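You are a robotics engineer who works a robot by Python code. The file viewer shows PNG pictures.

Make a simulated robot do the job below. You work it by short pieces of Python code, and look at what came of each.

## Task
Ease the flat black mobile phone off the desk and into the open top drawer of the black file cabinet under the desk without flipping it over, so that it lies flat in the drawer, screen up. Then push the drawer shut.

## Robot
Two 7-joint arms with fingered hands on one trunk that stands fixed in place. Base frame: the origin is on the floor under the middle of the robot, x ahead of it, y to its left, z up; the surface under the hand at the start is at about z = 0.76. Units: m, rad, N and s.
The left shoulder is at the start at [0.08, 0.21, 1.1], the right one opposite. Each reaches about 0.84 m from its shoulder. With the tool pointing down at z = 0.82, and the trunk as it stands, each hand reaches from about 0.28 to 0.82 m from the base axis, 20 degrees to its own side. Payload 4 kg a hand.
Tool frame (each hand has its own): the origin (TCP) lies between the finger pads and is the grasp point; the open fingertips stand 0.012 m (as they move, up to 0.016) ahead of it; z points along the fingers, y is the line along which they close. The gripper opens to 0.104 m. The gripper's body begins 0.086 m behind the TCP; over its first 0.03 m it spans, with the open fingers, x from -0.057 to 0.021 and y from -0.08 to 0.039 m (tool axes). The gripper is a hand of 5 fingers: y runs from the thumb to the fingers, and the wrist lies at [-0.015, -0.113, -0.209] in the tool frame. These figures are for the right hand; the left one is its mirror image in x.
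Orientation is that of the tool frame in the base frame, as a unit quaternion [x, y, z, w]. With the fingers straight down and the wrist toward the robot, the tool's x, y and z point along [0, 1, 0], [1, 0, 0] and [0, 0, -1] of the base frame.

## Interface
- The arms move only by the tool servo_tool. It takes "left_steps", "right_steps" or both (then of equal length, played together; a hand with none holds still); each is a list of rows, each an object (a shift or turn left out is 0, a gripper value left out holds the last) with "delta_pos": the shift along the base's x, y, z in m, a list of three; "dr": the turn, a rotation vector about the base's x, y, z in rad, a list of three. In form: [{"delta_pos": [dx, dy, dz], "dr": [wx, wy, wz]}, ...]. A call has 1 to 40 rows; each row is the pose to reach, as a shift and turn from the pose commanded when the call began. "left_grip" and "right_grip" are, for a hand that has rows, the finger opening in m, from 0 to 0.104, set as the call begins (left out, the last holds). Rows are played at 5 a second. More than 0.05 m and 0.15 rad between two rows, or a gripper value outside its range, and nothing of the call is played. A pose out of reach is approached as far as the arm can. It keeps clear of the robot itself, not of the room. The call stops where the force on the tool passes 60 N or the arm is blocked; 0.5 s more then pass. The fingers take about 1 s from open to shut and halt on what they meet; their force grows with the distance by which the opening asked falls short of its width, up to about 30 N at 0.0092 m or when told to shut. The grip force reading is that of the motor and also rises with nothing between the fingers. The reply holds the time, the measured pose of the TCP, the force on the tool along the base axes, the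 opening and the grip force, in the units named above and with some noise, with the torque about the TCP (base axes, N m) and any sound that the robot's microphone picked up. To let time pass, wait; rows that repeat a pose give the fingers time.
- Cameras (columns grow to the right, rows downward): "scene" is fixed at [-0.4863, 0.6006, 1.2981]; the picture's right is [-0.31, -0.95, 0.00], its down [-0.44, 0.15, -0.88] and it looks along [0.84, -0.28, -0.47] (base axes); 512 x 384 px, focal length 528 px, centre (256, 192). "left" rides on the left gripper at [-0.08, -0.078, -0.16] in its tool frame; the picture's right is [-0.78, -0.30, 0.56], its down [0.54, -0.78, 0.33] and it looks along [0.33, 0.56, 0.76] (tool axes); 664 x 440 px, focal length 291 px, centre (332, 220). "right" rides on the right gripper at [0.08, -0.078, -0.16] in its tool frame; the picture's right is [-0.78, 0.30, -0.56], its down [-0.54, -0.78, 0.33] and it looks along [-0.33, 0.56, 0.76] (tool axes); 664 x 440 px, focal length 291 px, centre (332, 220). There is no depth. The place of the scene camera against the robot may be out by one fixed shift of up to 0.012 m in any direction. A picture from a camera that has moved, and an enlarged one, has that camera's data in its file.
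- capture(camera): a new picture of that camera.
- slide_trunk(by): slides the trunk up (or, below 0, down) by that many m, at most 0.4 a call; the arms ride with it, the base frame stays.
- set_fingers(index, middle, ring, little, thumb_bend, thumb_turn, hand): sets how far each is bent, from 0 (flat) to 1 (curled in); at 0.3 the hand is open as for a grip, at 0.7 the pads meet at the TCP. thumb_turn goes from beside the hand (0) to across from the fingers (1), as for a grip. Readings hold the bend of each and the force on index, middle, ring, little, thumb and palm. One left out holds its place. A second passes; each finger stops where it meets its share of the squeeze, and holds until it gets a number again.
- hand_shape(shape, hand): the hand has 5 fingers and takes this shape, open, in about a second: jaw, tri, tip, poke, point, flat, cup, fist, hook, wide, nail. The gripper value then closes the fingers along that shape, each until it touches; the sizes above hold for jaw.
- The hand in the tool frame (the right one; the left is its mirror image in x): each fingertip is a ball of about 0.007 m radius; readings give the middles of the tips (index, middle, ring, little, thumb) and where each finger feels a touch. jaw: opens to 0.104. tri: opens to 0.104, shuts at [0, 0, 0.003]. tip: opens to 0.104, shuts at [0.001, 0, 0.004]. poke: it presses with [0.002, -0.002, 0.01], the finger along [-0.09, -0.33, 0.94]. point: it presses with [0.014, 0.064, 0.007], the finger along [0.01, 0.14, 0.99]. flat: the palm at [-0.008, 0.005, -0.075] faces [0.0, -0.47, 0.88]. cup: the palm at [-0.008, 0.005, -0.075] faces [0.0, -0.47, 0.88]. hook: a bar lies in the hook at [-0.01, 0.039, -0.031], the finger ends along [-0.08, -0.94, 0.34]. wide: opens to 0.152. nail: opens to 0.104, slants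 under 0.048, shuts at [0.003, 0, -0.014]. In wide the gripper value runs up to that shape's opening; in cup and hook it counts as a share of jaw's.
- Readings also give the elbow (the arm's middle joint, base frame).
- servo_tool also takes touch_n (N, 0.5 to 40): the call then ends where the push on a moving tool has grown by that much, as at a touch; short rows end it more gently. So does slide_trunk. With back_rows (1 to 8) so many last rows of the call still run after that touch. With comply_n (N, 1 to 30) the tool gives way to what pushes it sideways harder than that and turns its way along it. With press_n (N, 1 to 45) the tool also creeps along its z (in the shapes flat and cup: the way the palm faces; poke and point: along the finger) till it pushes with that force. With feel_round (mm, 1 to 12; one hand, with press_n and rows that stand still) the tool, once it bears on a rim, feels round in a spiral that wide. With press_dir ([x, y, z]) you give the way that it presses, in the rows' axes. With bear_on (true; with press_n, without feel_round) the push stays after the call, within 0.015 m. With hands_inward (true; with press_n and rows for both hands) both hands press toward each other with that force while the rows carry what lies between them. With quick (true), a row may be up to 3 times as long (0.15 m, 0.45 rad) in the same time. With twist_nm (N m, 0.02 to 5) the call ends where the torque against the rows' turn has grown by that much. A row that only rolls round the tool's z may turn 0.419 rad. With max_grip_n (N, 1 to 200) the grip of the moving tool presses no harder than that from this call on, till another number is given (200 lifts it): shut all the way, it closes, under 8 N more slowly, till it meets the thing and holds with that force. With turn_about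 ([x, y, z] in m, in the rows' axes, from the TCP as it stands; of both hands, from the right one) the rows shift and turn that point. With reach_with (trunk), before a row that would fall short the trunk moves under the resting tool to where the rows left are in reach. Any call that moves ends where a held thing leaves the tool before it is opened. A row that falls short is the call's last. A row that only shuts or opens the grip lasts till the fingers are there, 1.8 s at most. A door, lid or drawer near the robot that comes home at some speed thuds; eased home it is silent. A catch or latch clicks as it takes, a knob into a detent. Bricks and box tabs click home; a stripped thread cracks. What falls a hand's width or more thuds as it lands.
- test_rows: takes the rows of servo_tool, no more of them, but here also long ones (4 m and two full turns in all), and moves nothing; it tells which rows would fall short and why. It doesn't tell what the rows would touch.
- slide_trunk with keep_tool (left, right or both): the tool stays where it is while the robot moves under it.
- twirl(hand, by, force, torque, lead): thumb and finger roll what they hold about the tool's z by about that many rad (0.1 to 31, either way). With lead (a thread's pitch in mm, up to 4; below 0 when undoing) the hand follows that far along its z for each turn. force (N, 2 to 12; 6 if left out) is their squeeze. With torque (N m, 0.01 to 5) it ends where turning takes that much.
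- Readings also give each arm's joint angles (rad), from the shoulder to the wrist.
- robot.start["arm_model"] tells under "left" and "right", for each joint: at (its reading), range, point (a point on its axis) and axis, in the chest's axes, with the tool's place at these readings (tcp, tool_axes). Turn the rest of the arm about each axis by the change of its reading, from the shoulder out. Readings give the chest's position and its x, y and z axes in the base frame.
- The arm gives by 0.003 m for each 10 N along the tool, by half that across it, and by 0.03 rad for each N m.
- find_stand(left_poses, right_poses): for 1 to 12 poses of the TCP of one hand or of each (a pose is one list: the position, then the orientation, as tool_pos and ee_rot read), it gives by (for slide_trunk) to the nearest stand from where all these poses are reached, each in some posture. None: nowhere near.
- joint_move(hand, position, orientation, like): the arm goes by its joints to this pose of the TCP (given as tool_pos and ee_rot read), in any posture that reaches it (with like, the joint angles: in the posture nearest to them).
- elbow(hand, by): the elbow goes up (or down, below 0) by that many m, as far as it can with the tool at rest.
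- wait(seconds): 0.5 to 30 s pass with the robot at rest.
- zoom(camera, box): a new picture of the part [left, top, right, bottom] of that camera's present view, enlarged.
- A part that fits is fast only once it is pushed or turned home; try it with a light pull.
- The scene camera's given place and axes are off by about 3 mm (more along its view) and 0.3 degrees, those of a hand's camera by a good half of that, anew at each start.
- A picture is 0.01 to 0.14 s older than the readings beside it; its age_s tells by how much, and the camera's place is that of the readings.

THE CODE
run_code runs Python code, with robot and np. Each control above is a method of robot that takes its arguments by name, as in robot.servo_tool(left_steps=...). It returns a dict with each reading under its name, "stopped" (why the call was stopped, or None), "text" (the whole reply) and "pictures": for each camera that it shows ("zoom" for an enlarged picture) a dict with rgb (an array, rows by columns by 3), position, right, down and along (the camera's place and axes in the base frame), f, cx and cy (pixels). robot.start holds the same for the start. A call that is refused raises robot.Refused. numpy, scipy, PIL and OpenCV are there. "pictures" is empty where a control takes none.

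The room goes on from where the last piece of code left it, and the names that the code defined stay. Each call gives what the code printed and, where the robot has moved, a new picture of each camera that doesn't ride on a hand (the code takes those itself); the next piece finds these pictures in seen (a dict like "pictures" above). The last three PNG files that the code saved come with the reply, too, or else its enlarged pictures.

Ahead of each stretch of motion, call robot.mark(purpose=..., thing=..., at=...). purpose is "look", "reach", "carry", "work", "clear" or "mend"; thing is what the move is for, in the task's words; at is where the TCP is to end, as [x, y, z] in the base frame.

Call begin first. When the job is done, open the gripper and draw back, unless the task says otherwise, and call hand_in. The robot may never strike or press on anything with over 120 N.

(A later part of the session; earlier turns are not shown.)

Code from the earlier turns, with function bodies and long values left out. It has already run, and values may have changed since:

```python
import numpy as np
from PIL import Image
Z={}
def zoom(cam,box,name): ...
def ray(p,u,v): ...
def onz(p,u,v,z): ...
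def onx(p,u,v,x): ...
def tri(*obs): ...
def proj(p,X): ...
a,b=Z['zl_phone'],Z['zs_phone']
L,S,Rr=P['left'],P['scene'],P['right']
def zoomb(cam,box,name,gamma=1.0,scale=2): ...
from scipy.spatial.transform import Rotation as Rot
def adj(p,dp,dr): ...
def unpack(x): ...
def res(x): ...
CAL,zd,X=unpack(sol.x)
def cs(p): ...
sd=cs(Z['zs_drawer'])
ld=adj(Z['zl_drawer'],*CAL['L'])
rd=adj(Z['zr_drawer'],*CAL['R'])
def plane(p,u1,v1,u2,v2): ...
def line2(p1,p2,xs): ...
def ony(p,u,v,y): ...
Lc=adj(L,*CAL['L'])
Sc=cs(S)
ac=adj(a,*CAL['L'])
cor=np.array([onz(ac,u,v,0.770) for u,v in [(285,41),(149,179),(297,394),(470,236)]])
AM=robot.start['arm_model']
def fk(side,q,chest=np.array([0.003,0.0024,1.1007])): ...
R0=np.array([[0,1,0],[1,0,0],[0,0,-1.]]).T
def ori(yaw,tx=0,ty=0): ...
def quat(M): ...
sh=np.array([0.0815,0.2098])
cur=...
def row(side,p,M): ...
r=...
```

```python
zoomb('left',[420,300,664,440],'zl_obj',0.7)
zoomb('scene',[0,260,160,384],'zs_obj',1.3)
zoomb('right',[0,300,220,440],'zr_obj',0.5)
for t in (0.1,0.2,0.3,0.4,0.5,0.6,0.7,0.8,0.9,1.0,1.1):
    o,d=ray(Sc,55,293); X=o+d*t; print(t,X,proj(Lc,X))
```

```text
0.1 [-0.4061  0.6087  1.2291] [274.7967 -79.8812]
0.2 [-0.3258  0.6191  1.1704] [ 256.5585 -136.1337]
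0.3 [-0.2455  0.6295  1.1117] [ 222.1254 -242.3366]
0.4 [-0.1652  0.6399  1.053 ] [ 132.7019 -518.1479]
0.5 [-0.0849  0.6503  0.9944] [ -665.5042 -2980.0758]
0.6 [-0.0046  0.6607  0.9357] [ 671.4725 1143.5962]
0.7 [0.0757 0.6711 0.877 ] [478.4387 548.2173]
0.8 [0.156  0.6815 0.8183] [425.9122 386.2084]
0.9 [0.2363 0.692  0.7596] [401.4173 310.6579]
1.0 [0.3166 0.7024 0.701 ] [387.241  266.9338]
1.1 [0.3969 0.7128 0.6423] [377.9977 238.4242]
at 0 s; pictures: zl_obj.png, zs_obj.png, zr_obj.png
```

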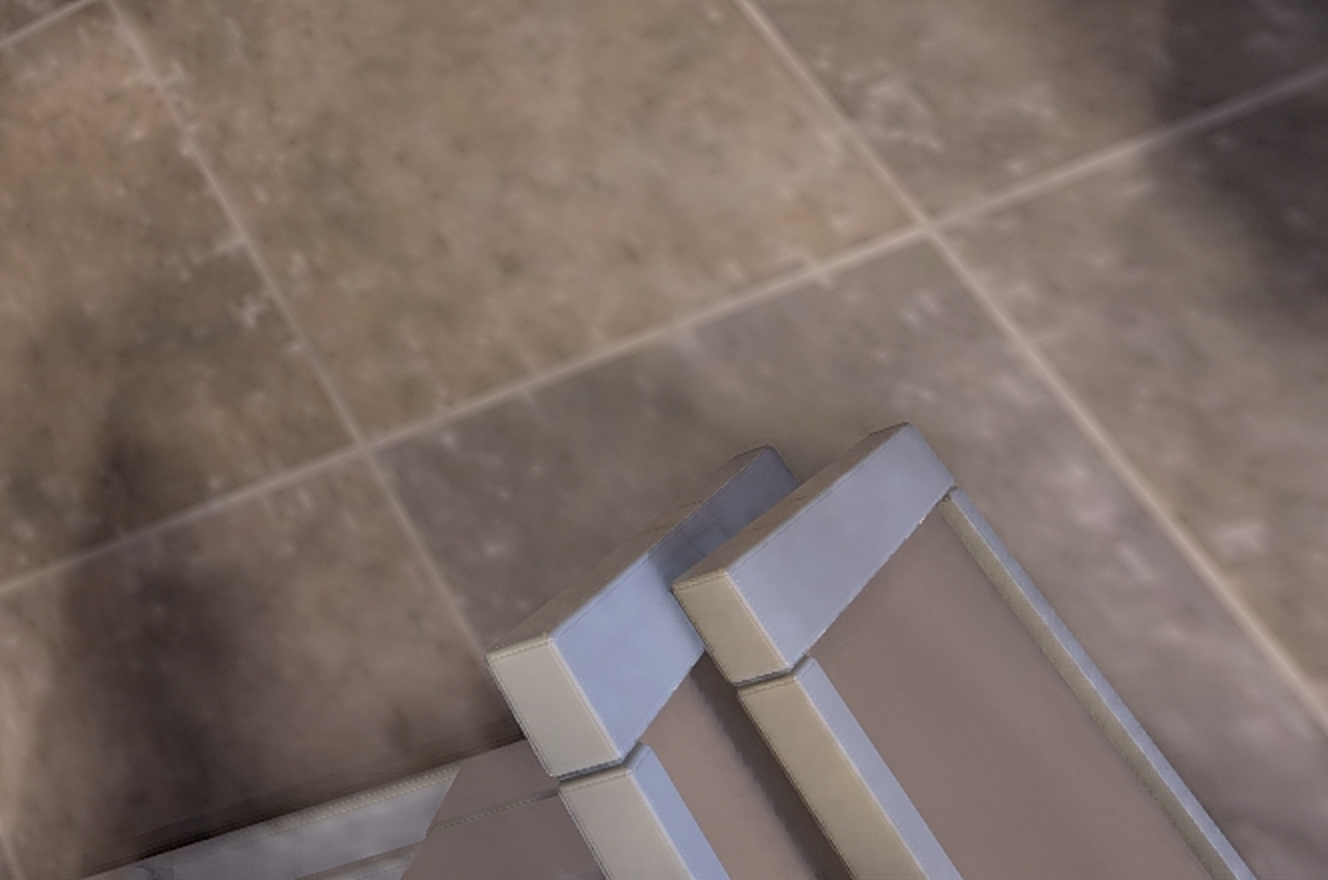

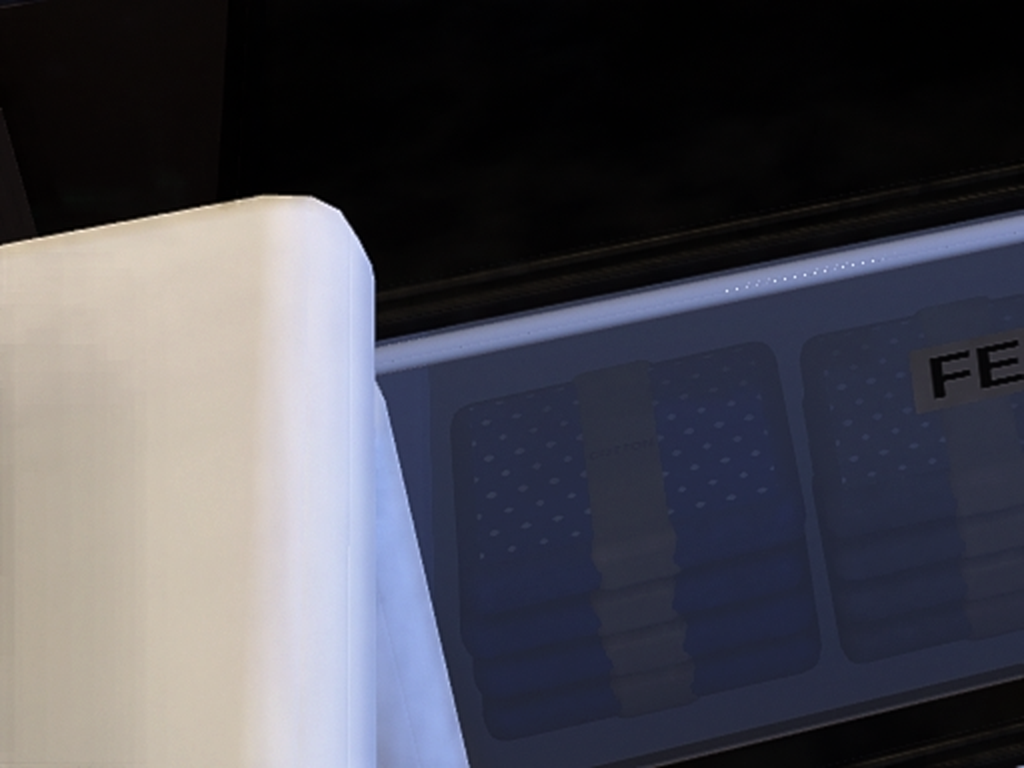

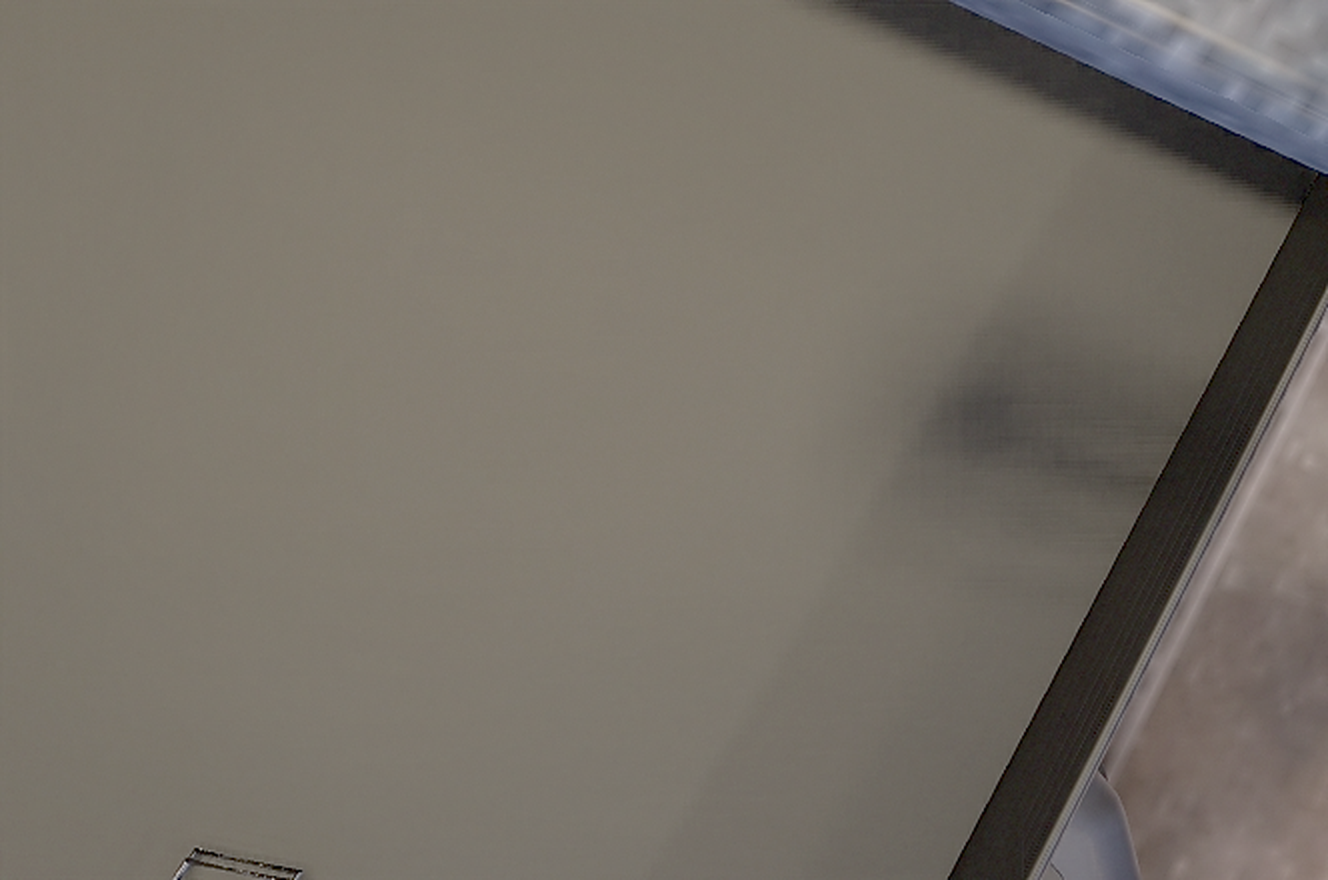

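```python
ro=adj(Z['zr_obj'],*CAL['R'])
print('clip',tri((ro,123,430),(sd,280,213)),[onz(ro,u,v,0.607) for u,v in [(97,425),(150,436)]],[onz(sd,u,213,0.607) for u in (276,286)])
zoomb('scene',[335,280,385,315],'zs_clip',0.6)
zoomb('right',[10,405,80,440],'zr_clip',0.6,1)
def T(side,poses,dz=0):
    r=robot.test_rows(**{side+'_steps':[row(side,np.array(p)+[0,0,dz],M) for p,M in poses]})
    print(r['text'].split('\n')[0])
    return r
for up in (0.0,0.05,0.1,0.15):
    print('trunk',up)
    T('left',[([0.48,0.52,0.81],ori(50)),([0.43,0.38,0.81],ori(20)),([0.36,0.28,0.81],ori(0)),([0.32,0.24,0.80],ori(0)),([0.32,0.23,0.72],ori(0)),([0.32,0.23,0.62],ori(0)),
      ([0.31,0.24,0.72],ori(0)),([0.2,0.27,0.73],ori(0)),([0.10,0.28,0.72],ori(0)),([0.10,0.28,0.64],ori(0)),([0.3,0.28,0.64],ori(0,-20)),([0.45,0.28,0.64],ori(0,-40))],-up)
print(ori(0,-40))
```

```text
clip (array([0.2364, 0.1394, 0.6082]), [0.0025, 0.0025]) [array([0.2369, 0.1503, 0.607 ]), array([0.2376, 0.1323, 0.607 ])] [array([0.2379, 0.1402, 0.607 ]), array([0.2347, 0.1306, 0.607 ])]
trunk 0.0
every row is in reach
trunk 0.05
every row is in reach
trunk 0.1
every row is in reach
trunk 0.15
every row is in reach
[[ 0.      0.766   0.6428]
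 [ 1.      0.      0.    ]
 [ 0.      0.6428 -0.766 ]]
at 0 s; pictures: scene, zs_clip.png, zr_clip.png
```

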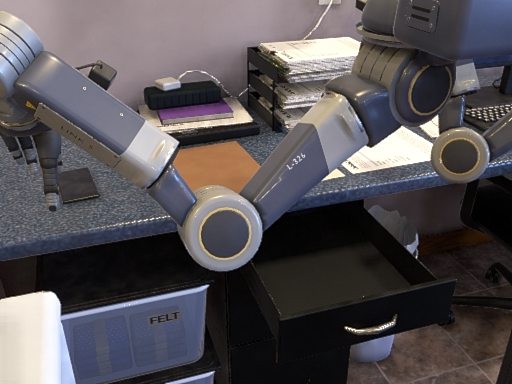

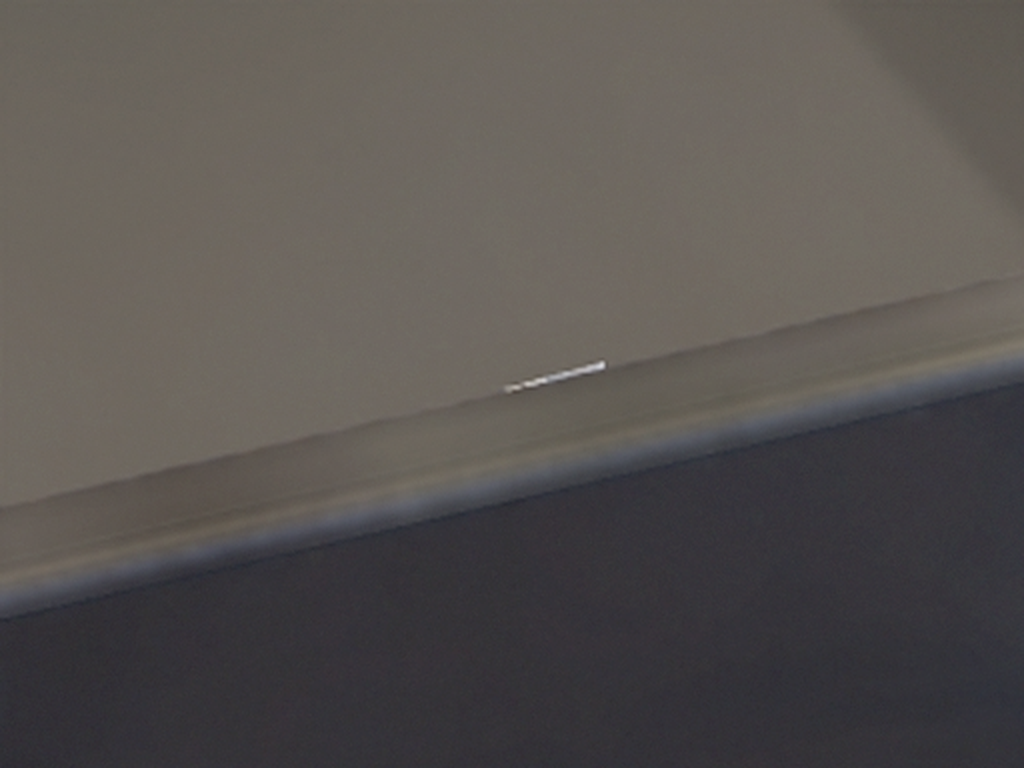

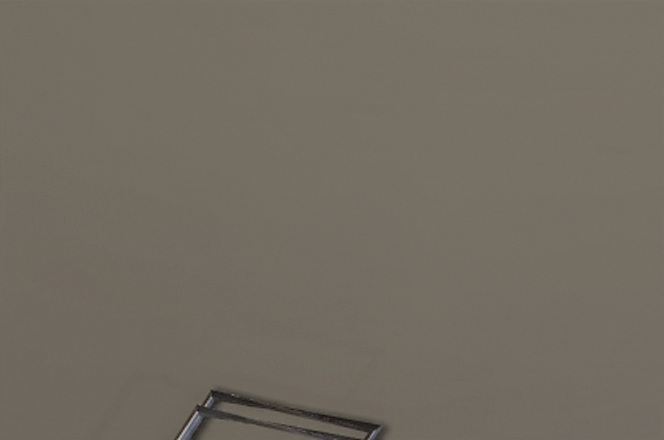

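```python
from scipy.interpolate import CubicSpline, PchipInterpolator
from scipy.spatial.transform import RotationSpline
last=robot.start
def upd(r):
    global last
    last=r
    for s in('left','right'):
        if s+'_tool_pos' in r: cur[s]=(np.array(r[s+'_tool_pos']),Rot.from_quat(r[s+'_ee_rot']).as_matrix())
def show(r,side='left'):
    upd(r)
    print('stopped:',r['stopped'])
    print('\n'.join(l for l in r['text'].split('\n') if not l.startswith('right' if side=='left' else 'left') and not l.startswith('chest axes')))
def path(side,wps,v=0.035,w=0.11,nmin=4,ease=True):
    ps=[cur[side][0]]+[np.array(p,float) for p,M in wps]; Ms=[cur[side][1]]+[M for p,M in wps]
    seg=[max(np.linalg.norm(ps[i+1]-ps[i])/v,np.linalg.norm(Rot.from_matrix(Ms[i+1]@Ms[i].T).as_rotvec())/w,1e-3) for i in range(len(wps))]
    s=np.r_[0,np.cumsum(seg)]
    fp=PchipInterpolator(s,np.array(ps)); rv=np.array([Rot.from_matrix(M@Ms[0].T).as_rotvec() for M in Ms]); fr=PchipInterpolator(s,rv)
    n=max(nmin,int(np.ceil(s[-1]+(3 if ease else 0))))
    k=np.arange(n)+0.5; vel=np.minimum(1,np.minimum(k,n-k)/3.) if ease else np.ones(n)
    u=np.cumsum(vel)/vel.sum()*s[-1]
    return [{'delta_pos':[float(x) for x in fp(t)-ps[0]],'dr':[float(x) for x in fr(t)]} for t in u]
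Mg=ori(91,-1,-3); pg=np.array([0.596,0.648,0.777])
w=pg+Mg@[0.015,-0.113,-0.209]; print(w,np.linalg.norm(w[:2]-sh))
rows=path('left',[(pg+[0,0,0.135],Mg)])
print(len(rows),robot.test_rows(left_steps=rows)['text'])
robot.mark(purpose='reach',thing='black mobile phone',at=[float(x) for x in pg])
r=robot.servo_tool(left_steps=rows,left_grip=0.088); show(r)
def cap(c,name,gamma=0.8,scale=2):
    p=robot.capture(camera=c)['pictures'][c]; Z[name]=p
    im=Image.fromarray((255*(p['rgb']/255.)**gamma).astype(np.uint8)); im.resize((im.width*scale,im.height*scale),Image.LANCZOS).save(name+'.png'); return p
cap('left','l1');
```

```text
[0.5722 0.5309 0.9829] 0.5864653041183356
18 every row is in reach
left fingertips at the last pose, as now bent (base frame): [[0.6, 0.704, 0.911], [0.583, 0.705, 0.909], [0.566, 0.706, 0.912], [0.55, 0.702, 0.93], [0.597, 0.587, 0.909]]
stopped: None
t: 4.9
left_tool_pos: [0.5958, 0.6459, 0.912]
left_ee_rot: [-0.011, 1.0, 0.01, 0.025]
left_contact_force: [-0.5, 1.2, -0.5]
left_moment: [0.03, 0.01, 0.02]
left_grip_width: 0.0883
left_grip_force: 0.0
left_shape: jaw
left_bend: [0.36, 0.36, 0.36, 0.36, 0.36, 0.98]
left_finger forces: [0.0, 0.0, 0.0, 0.0, 0.0, 0.1]
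left_fingertips: [[-0.0061, 0.0511, 0.0039], [0.011, 0.0509, 0.0038], [0.0272, 0.0522, 0.0001], [0.0425, 0.0523, -0.016], [0.0002, -0.0519, 0.0024]]
left_joint angles: [0.668, 1.456, -0.567, 0.358, -0.002, -1.414, 1.124]
left_elbow: [0.3052, 0.4028, 1.0526]
left joints allow a turn about the tool's z of: [1.571, -0.175]
trunk travel left (down, up): [-0.475, 0.365]
chest position: [0.0028, 0.0027, 1.0997]
at 5 s; pictures: scene, l1.png
```

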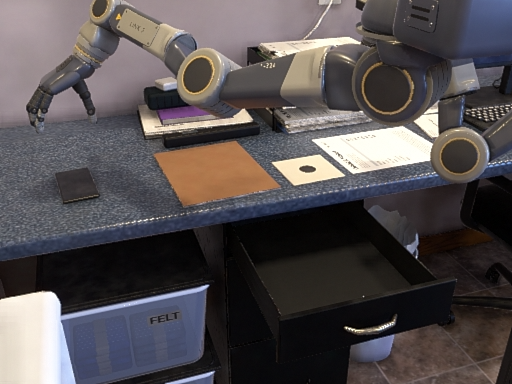

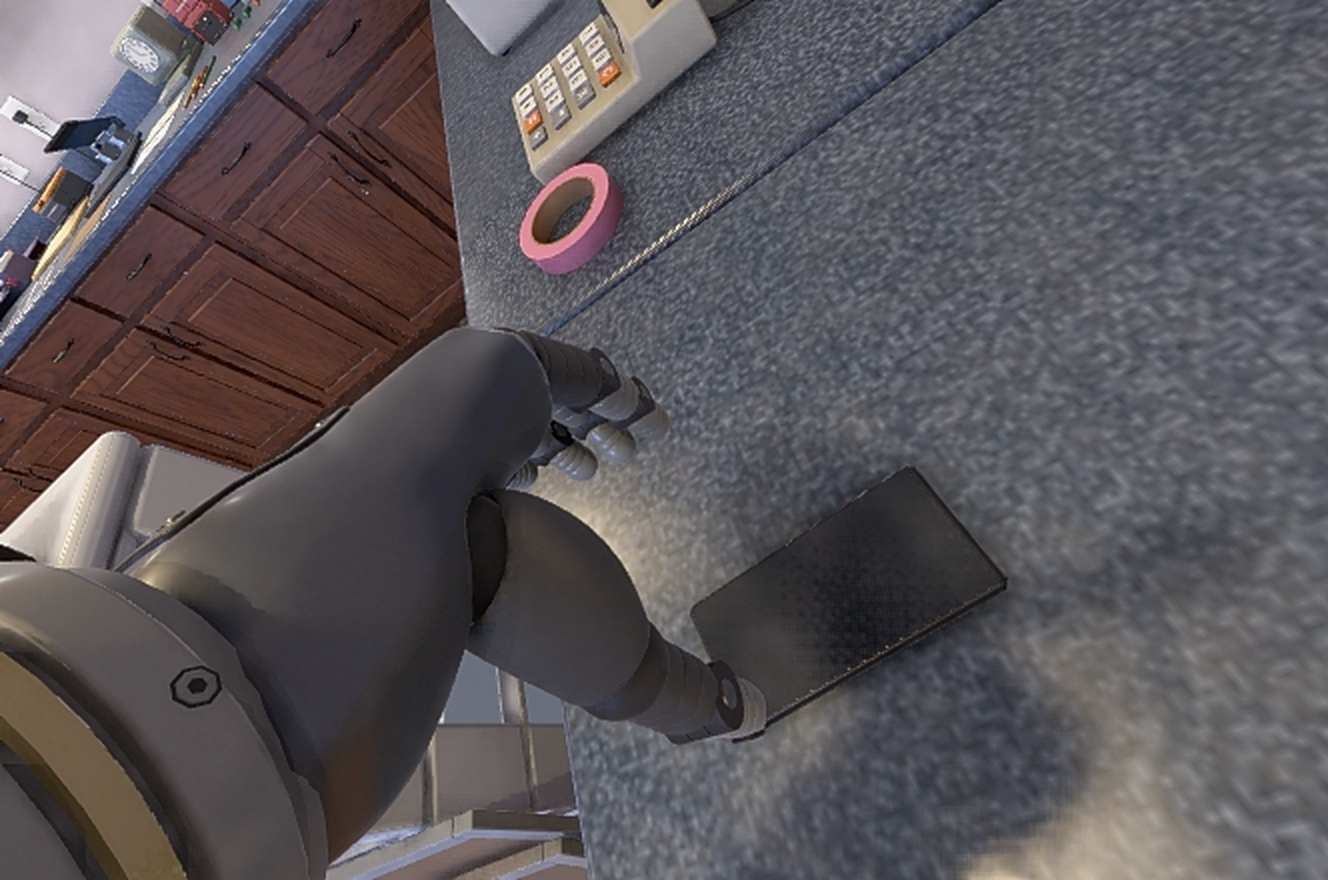

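```python
p=zoomb('left',[335,220,515,380],'zl1',0.6)
for X in cor: print(X,proj(p,X)*2)
zoomb('scene',[45,160,111,210],'zs1',0.7);
```

```text
[0.675  0.6218 0.77  ] [1069.4414  412.476 ]
[0.6669 0.6921 0.77  ] [807.4644  87.2969]
[0.5211 0.6757 0.77  ] [202.9048 483.512 ]
[0.5286 0.6033 0.77  ] [348.6951 839.375 ]
at 5 s; pictures: zl1.png, zs1.png
```

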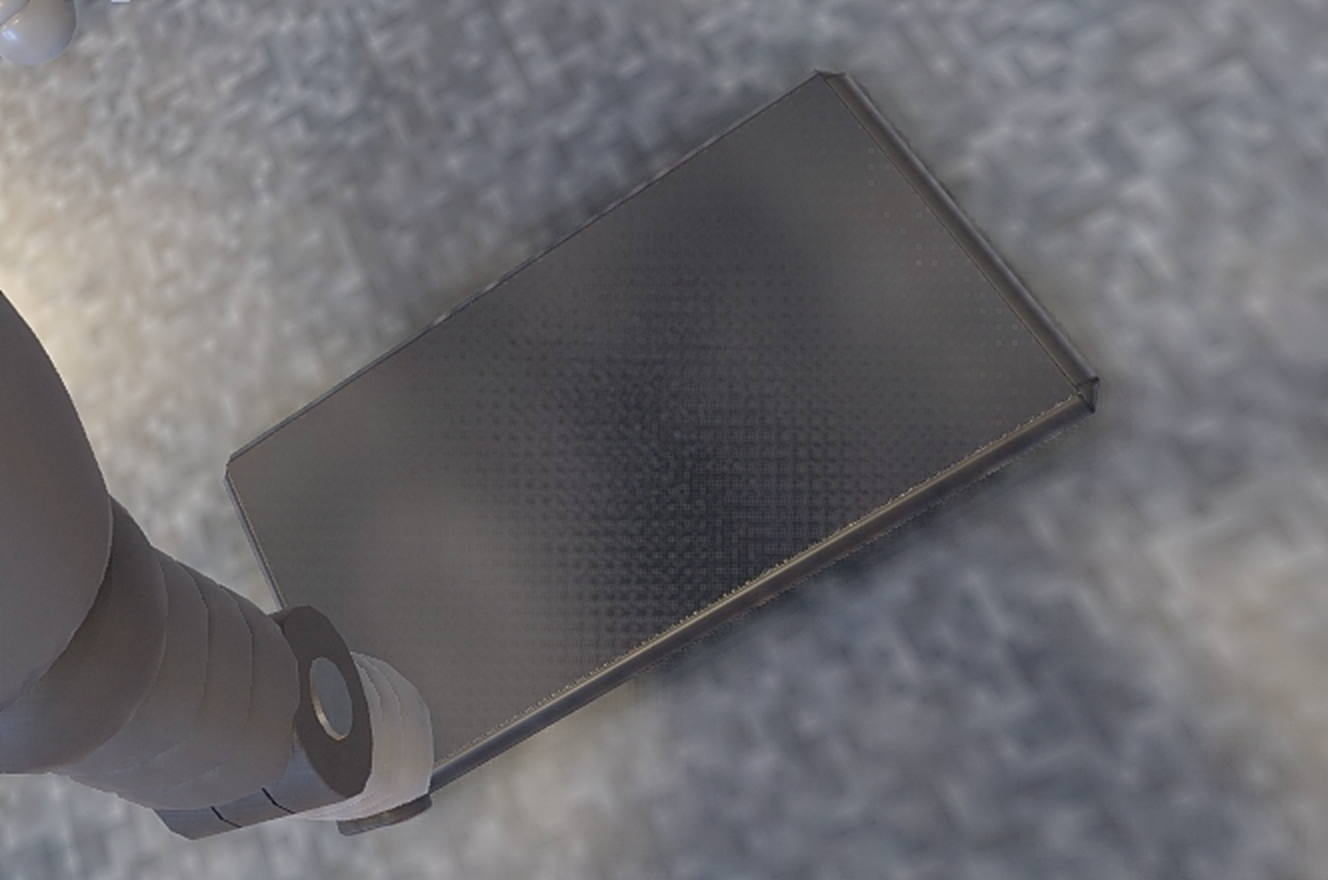

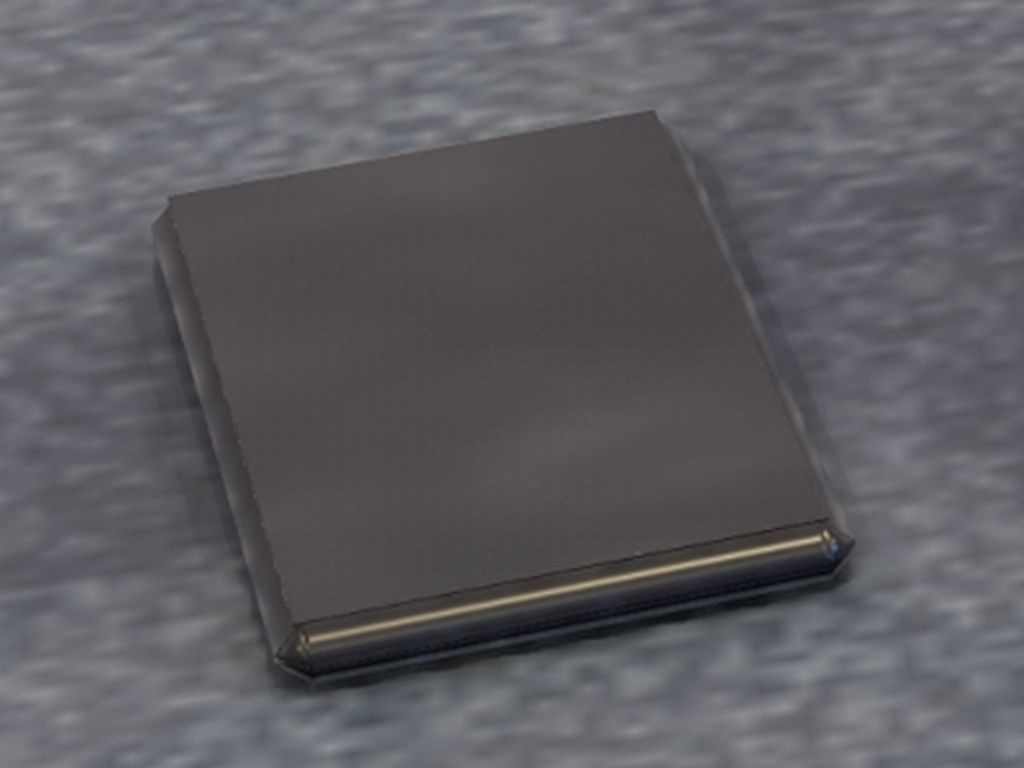

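```python
p=Z['zl1']; s1=cs(Z['zs1'])
for n,(u,v),(u0,v0),(us,vs) in [('A',(1076,393),(283,42),(655,110)),('B',(820,73),(151,177),(168,196)),('C',(230,462),(298,384),(292,624))]:
    print(n,tri((p,u/2,v/2),(a,u0,v0)),tri((p,u/2,v/2),(s1,us/2,vs/2)),onz(p,u/2,v/2,0.769))
zs=0.768
A_,B_,C_=[onz(p,u/2,v/2,zs) for u,v in [(1076,393),(820,73),(230,462)]]
print((A_+C_)/2,np.linalg.norm(A_-B_),np.linalg.norm(B_-C_),np.degrees(np.arctan2(*(B_-C_)[1::-1])))
```

```text
A (array([0.6775, 0.6229, 0.7695]), [0.0013, 0.0013]) (array([0.6775, 0.623 , 0.7698]), [0.0012, 0.0012]) [0.6776 0.6244 0.769 ]
B (array([0.6701, 0.692 , 0.7693]), [0.0017, 0.0017]) (array([0.6701, 0.6921, 0.7699]), [0.0013, 0.0013]) [0.6702 0.6939 0.769 ]
C (array([0.528 , 0.6757, 0.7683]), [0.0021, 0.0021]) (array([0.5285, 0.6761, 0.7696]), [0.0013, 0.0013]) [0.5282 0.6777 0.769 ]
[0.6026 0.6513 0.768 ] 0.07018410200983968 0.14343267742881988 6.534208106028994
at 5 s; pictures: none, as the robot has not moved
```

```python
robot.mark(purpose='reach',thing='black mobile phone',at=[0.598,0.6495,0.773])
r=robot.slide_trunk(by=-0.113); show(r); print(r['right_tool_pos'],r['right_contact_force'])
p=cap('left','l2',0.7)
def tips(r,side='left'):
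    M=Rot.from_quat(r[side+'_ee_rot']).as_matrix(); return np.array(r[side+'_tool_pos'])+np.array(r[side+'_fingertips'])@M.T
print(tips(r))
for X in (A_,B_,C_,A_+C_-B_): print(proj(p,X+[0,0,0.001])*2)
```

```text
stopped: None
t: 6.8
left_tool_pos: [0.5958, 0.6464, 0.8006]
left_ee_rot: [-0.011, 1.0, 0.01, 0.025]
left_contact_force: [0.0, 0.4, 1.5]
left_moment: [-0.02, -0.02, -0.03]
left_grip_width: 0.0883
left_grip_force: 0.0
left_shape: jaw
left_bend: [0.36, 0.36, 0.36, 0.36, 0.36, 0.98]
left_finger forces: [0.0, 0.0, 0.0, 0.1, 0.0, 0.0]
left_fingertips: [[-0.0061, 0.0511, 0.0039], [0.011, 0.0509, 0.0038], [0.0272, 0.0522, 0.0001], [0.0425, 0.0523, -0.016], [0.0002, -0.0519, 0.0024]]
left_joint angles: [0.672, 1.461, -0.593, 0.358, 0.024, -1.414, 1.127]
left_elbow: [0.3023, 0.4023, 0.9354]
trunk travel left (down, up): [-0.362, 0.478]
chest position: [0.0028, 0.0025, 0.9865]
[0.4243, 0.0457, 0.8709] [-0.9, 0.5, -0.1]
[[0.6009 0.6977 0.798 ]
 [0.5839 0.6971 0.7972]
 [0.5675 0.698  0.8001]
 [0.5514 0.6974 0.8155]
 [0.5969 0.5946 0.7972]]
[972.6264 514.9611]
[847.8719 365.7492]
[568.5498 569.3975]
[617.9509 734.211 ]
at 7 s; pictures: scene, l2.png
```

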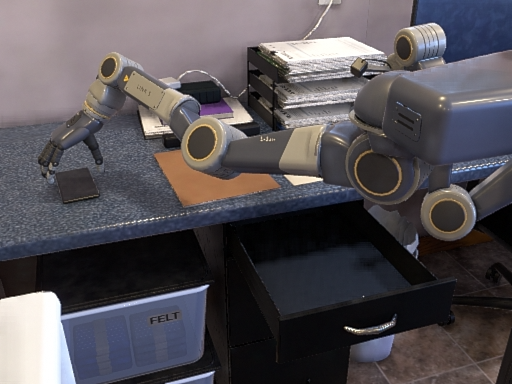

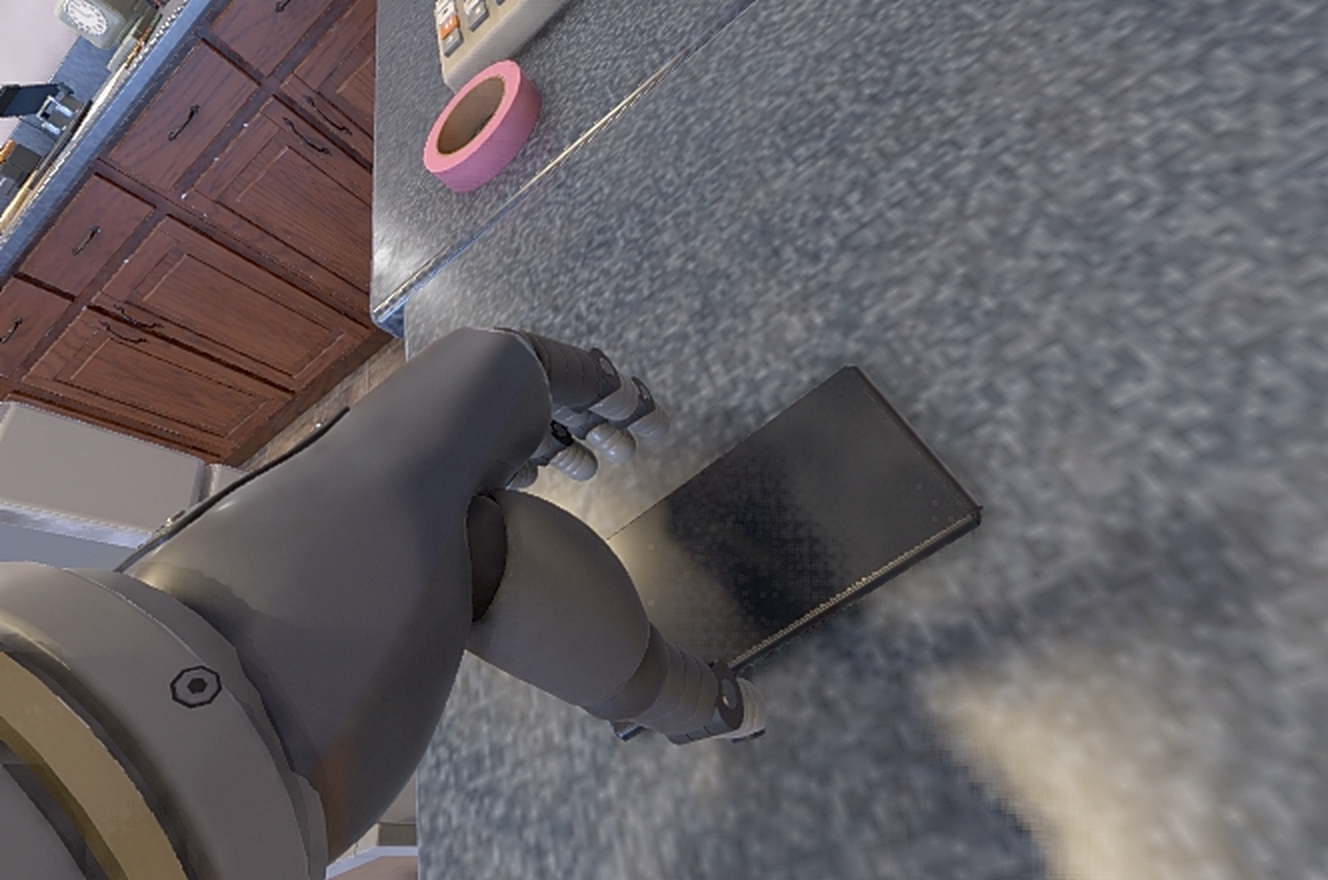

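```python
rows=[{'delta_pos':[0.001,0.0015,-0.005]},{'delta_pos':[0.002,0.003,-0.010]},{'delta_pos':[0.002,0.003,-0.015]},{'delta_pos':[0.002,0.003,-0.020]}]+[{'delta_pos':[0.002,0.003,-0.020-0.002*i]} for i in range(1,9)]
r=robot.servo_tool(left_steps=rows,touch_n=3); show(r); print(tips(r))
zoomb('left',[260,170,500,390],'zl3',0.7);
zoomb('scene',[30,140,130,215],'zs3',0.7);
```

```text
stopped: stopped in row 11 (left hand): the force on the tool changed by as much as was asked; the commanded pose now lies on the row's line, as far along as the tool got
t: 9.6
left_tool_pos: [0.5993, 0.6496, 0.7721]
left_ee_rot: [-0.01, 1.0, 0.01, 0.024]
left_contact_force: [0.1, 0.0, 1.6]
left_moment: [0.04, 0.04, -0.01]
left_grip_width: 0.0855
left_grip_force: 0.0
left_shape: jaw
left_bend: [0.36, 0.36, 0.36, 0.36, 0.38, 0.98]
left_finger forces: [0.0, 1.0, 0.0, 0.0, 0.1, 0.0]
left_fingertips: [[-0.0061, 0.0511, 0.0039], [0.011, 0.0509, 0.0038], [0.0272, 0.0522, 0.0001], [0.0425, 0.0523, -0.016], [0.0002, -0.0519, 0.0024]]
left_touch: [-, [0.0163, 0.0523, 0.0127], -, -, -]
left_joint angles: [0.656, 1.438, -0.593, 0.291, 0.012, -1.337, 1.152]
left_elbow: [0.307, 0.3991, 0.93]
left joints allow a turn about the tool's z of: [1.571, 0.0]
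trunk travel left (down, up): [-0.362, 0.478]
chest position: [0.0028, 0.0025, 0.9865]
stopped in row 11 (left hand): the force on the tool changed by as much as was asked; the commanded pose now lies on the row's line, as far along as the tool got
[[0.6045 0.7009 0.7695]
 [0.5875 0.7003 0.7688]
 [0.5711 0.7013 0.7717]
 [0.555  0.7007 0.7871]
 [0.6003 0.5978 0.7687]]
at 10 s; pictures: scene, zl3.png, zs3.png
```

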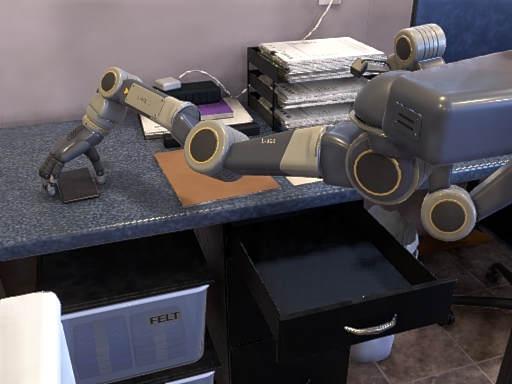

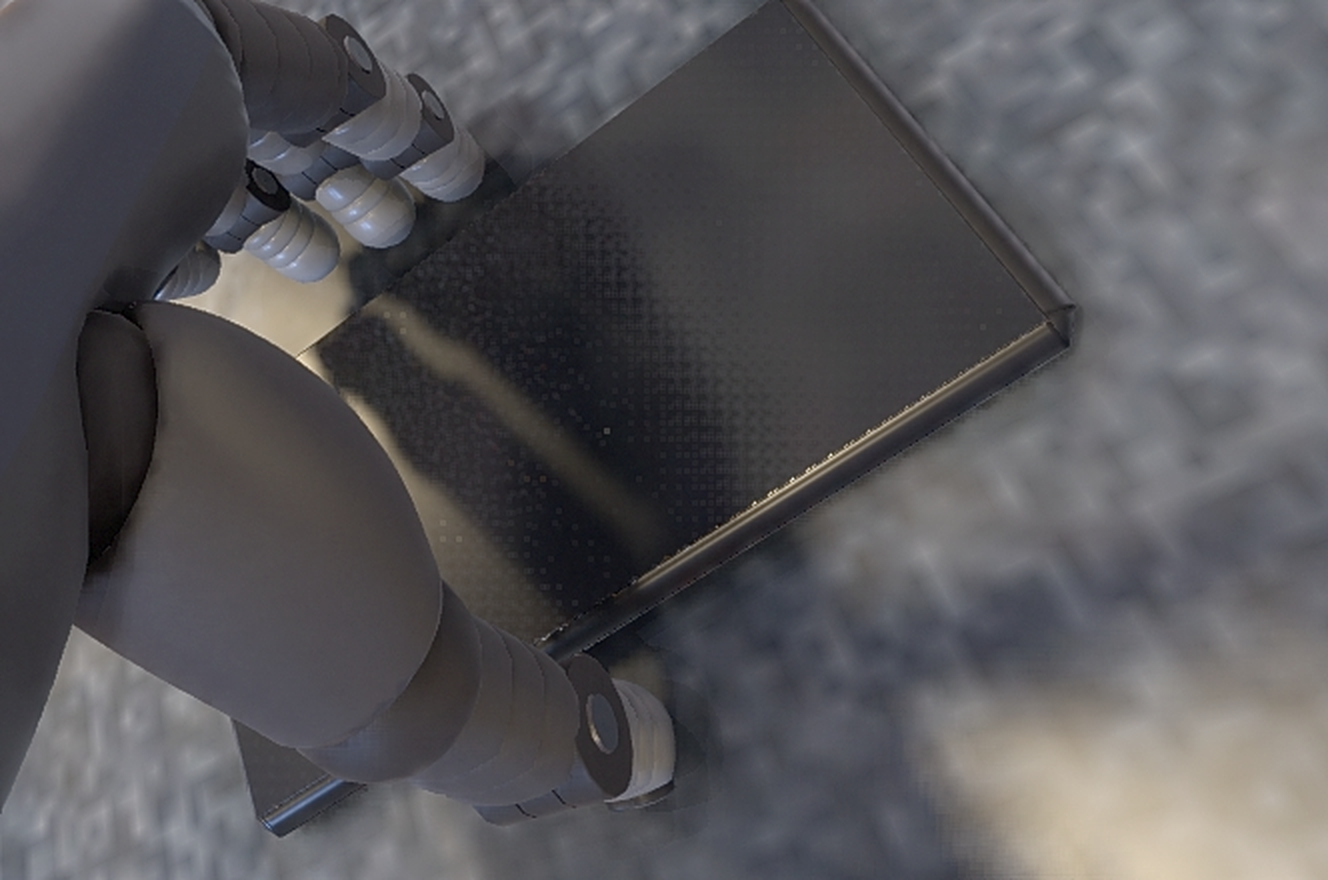

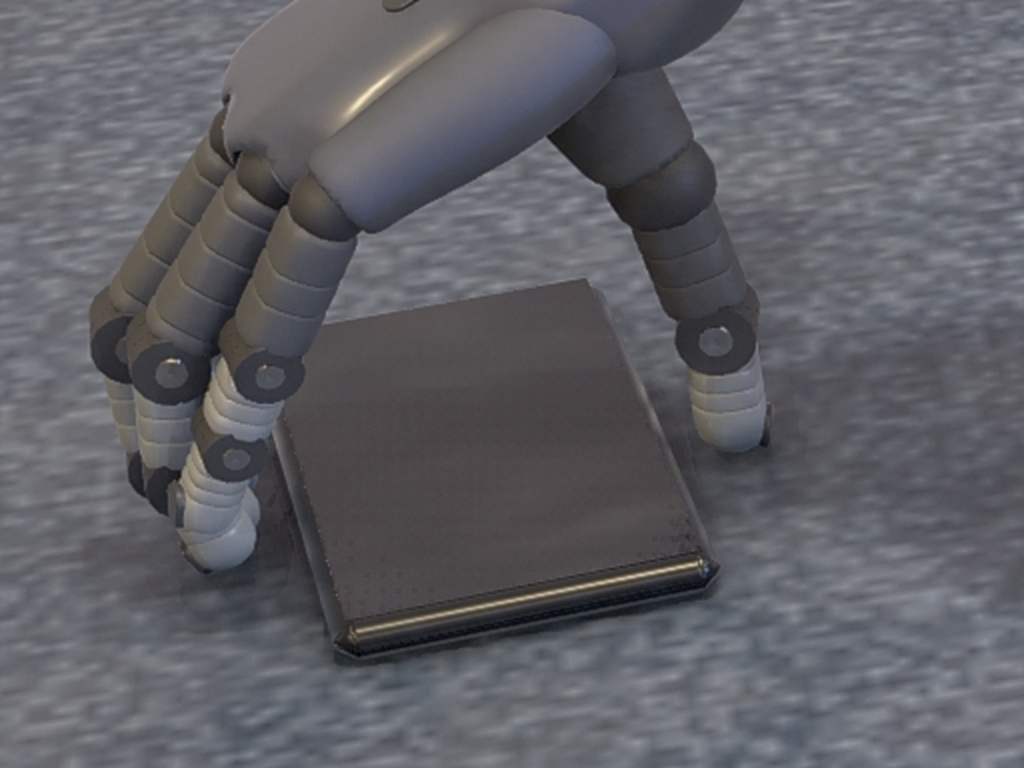

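```python
robot.mark(purpose='reach',thing='black mobile phone',at=[0.5993,0.6496,0.7715])
r=robot.servo_tool(left_steps=[{'delta_pos':[0,0,-0.0005]}]*3,left_grip=0.058,max_grip_n=14); show(r); print(tips(r))
zoomb('left',[260,170,500,390],'zl4',0.7);
zoomb('scene',[30,140,130,215],'zs4',0.7);
```

```text
stopped: None
t: 10.7
left_tool_pos: [0.5993, 0.6491, 0.7725]
left_ee_rot: [-0.01, 1.0, 0.01, 0.024]
left_contact_force: [-0.5, -1.0, 2.0]
left_mean force: [-0.21, -0.43, 2.91]
left_moment: [-0.01, 0.06, 0.0]
left_grip_width: 0.0692
left_grip_force: 14.3
left_shape: jaw
left_bend: [0.42, 0.43, 0.45, 0.48, 0.44, 0.99]
left_finger forces: [7.9, 5.4, 1.7, 0.1, 14.9, 0.1]
left_fingertips: [[-0.007, 0.0433, 0.004], [0.011, 0.0423, 0.0033], [0.0273, 0.0411, 0.0], [0.042, 0.0383, -0.0126], [-0.0003, -0.0428, 0.0018]]
left_touch: [[-0.0069, 0.0396, 0.0041], [0.0131, 0.0389, 0.0076], [0.0273, 0.0354, 0.0019], -, [0.0013, -0.0385, 0.004]]
left_joint angles: [0.654, 1.44, -0.593, 0.288, 0.014, -1.337, 1.152]
left_elbow: [0.307, 0.3991, 0.93]
left joints allow a turn about the tool's z of: [1.571, 0.0]
trunk travel left (down, up): [-0.362, 0.478]
chest position: [0.0026, 0.0021, 0.9865]
[[0.6056 0.6926 0.7697]
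 [0.5876 0.6912 0.7695]
 [0.5712 0.6897 0.772 ]
 [0.556  0.6863 0.7838]
 [0.6006 0.6064 0.7699]]
at 11 s; pictures: scene, zl4.png, zs4.png
```

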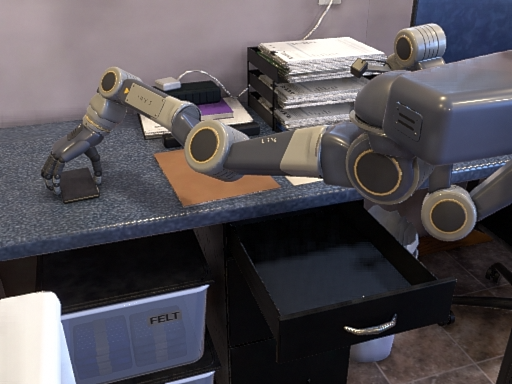

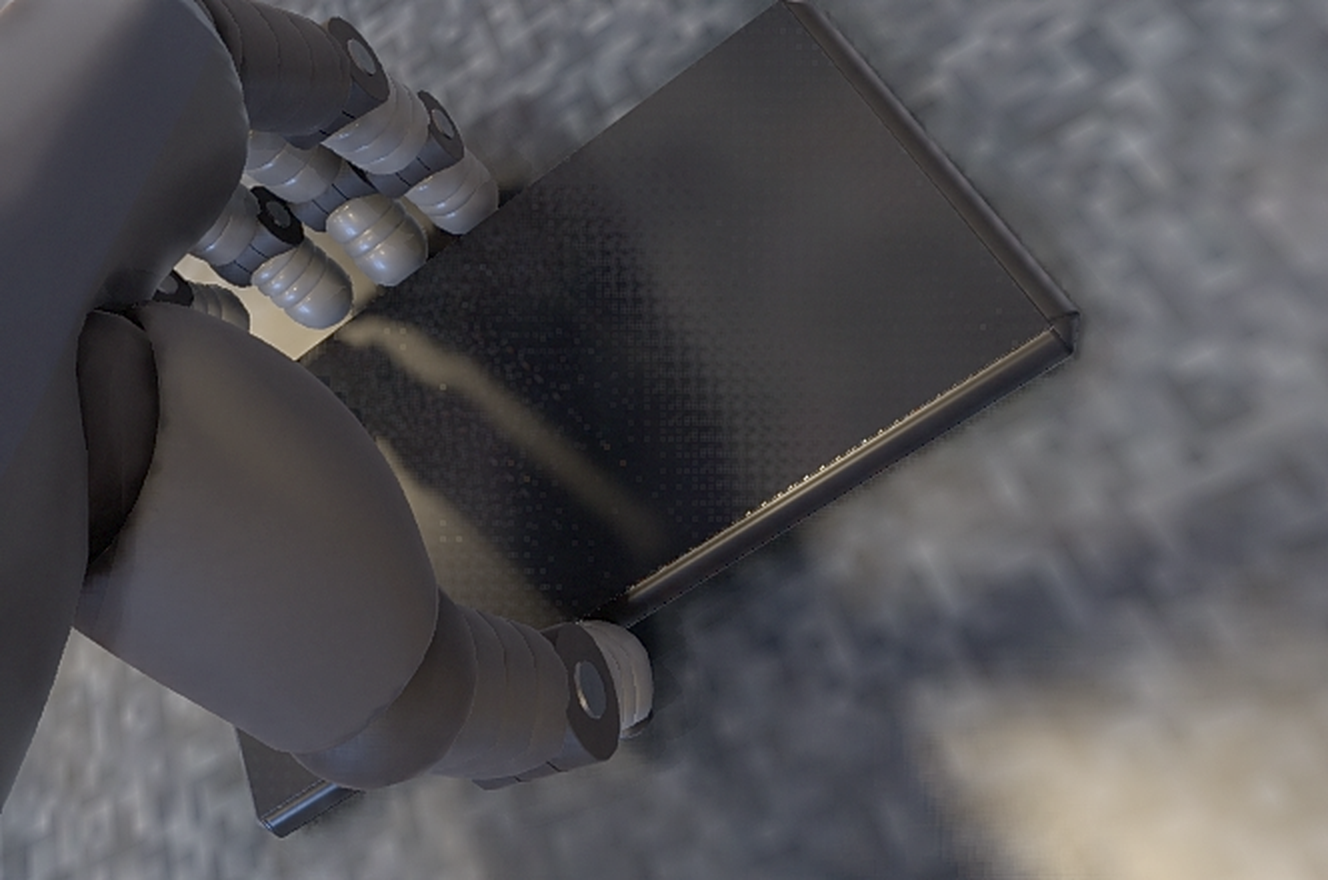

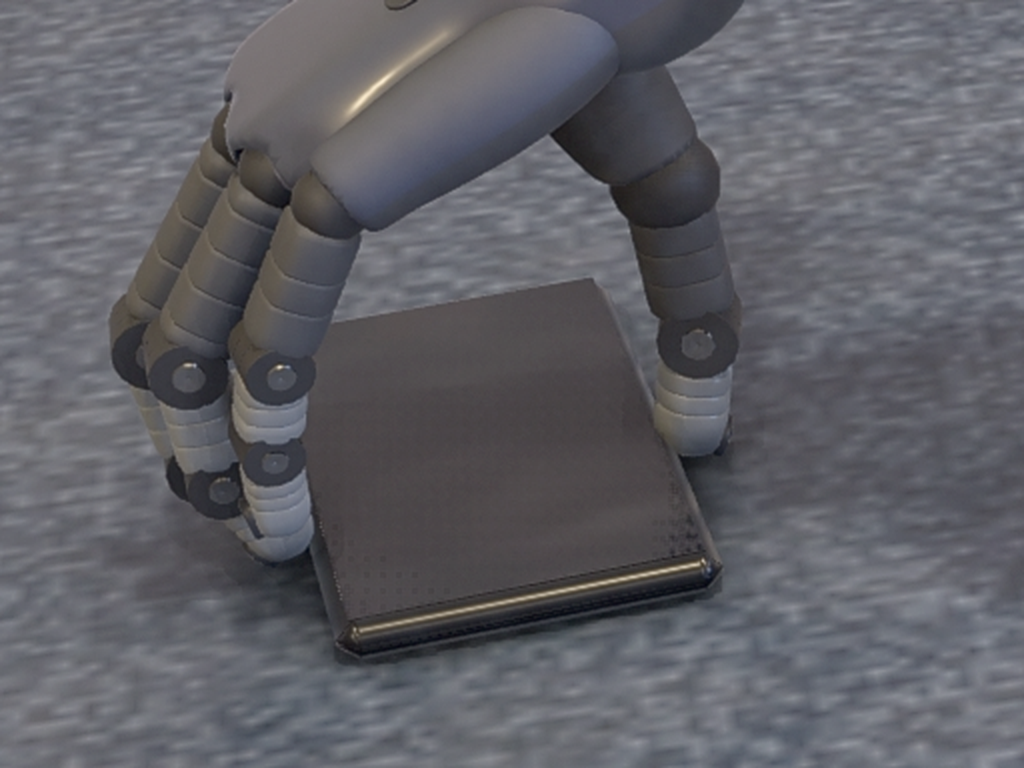

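```python
robot.mark(purpose='carry',thing='black mobile phone',at=[0.32,0.225,0.617])
rows=[{'delta_pos':d} for d in [[0,0,0.0015],[-0.0005,0,0.004],[-0.002,-0.001,0.007],[-0.005,-0.002,0.010],[-0.009,-0.005,0.012],[-0.012,-0.007,0.013]]]
r=robot.servo_tool(left_steps=rows); show(r); print(tips(r))
zoomb('left',[260,170,500,390],'zl5',0.7);
zoomb('scene',[30,140,130,215],'zs5',0.7);
```

```text
stopped: None
t: 12.2
left_tool_pos: [0.5841, 0.6412, 0.7832]
left_ee_rot: [-0.011, 1.0, 0.009, 0.025]
left_contact_force: [-0.3, 0.5, -2.4]
left_moment: [0.0, 0.04, 0.01]
left_grip_width: 0.0698
left_grip_force: 13.8
left_shape: jaw
left_bend: [0.42, 0.43, 0.45, 0.48, 0.44, 0.99]
left_finger forces: [8.1, 3.8, 1.9, 0.0, 14.1, 0.0]
left_fingertips: [[-0.007, 0.0433, 0.004], [0.011, 0.0423, 0.0033], [0.0273, 0.0411, 0.0], [0.042, 0.0383, -0.0126], [-0.0003, -0.0428, 0.0018]]
left_touch: [[-0.0066, 0.0387, 0.0037], [0.0105, 0.0362, 0.0046], [0.027, 0.036, 0.0022], -, [-0.0004, -0.0377, 0.0026]]
left_joint angles: [0.716, 1.37, -0.592, 0.501, 0.009, -1.459, 1.138]
left_elbow: [0.2948, 0.4108, 0.9123]
left joints allow a turn about the tool's z of: [1.745, -0.175]
trunk travel left (down, up): [-0.362, 0.478]
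chest position: [0.003, 0.0029, 0.9865]
[[0.5903 0.6847 0.7803]
 [0.5723 0.6833 0.7801]
 [0.5559 0.6817 0.7825]
 [0.5407 0.6783 0.7943]
 [0.5854 0.5985 0.7807]]
at 12 s; pictures: scene, zl5.png, zs5.png
```

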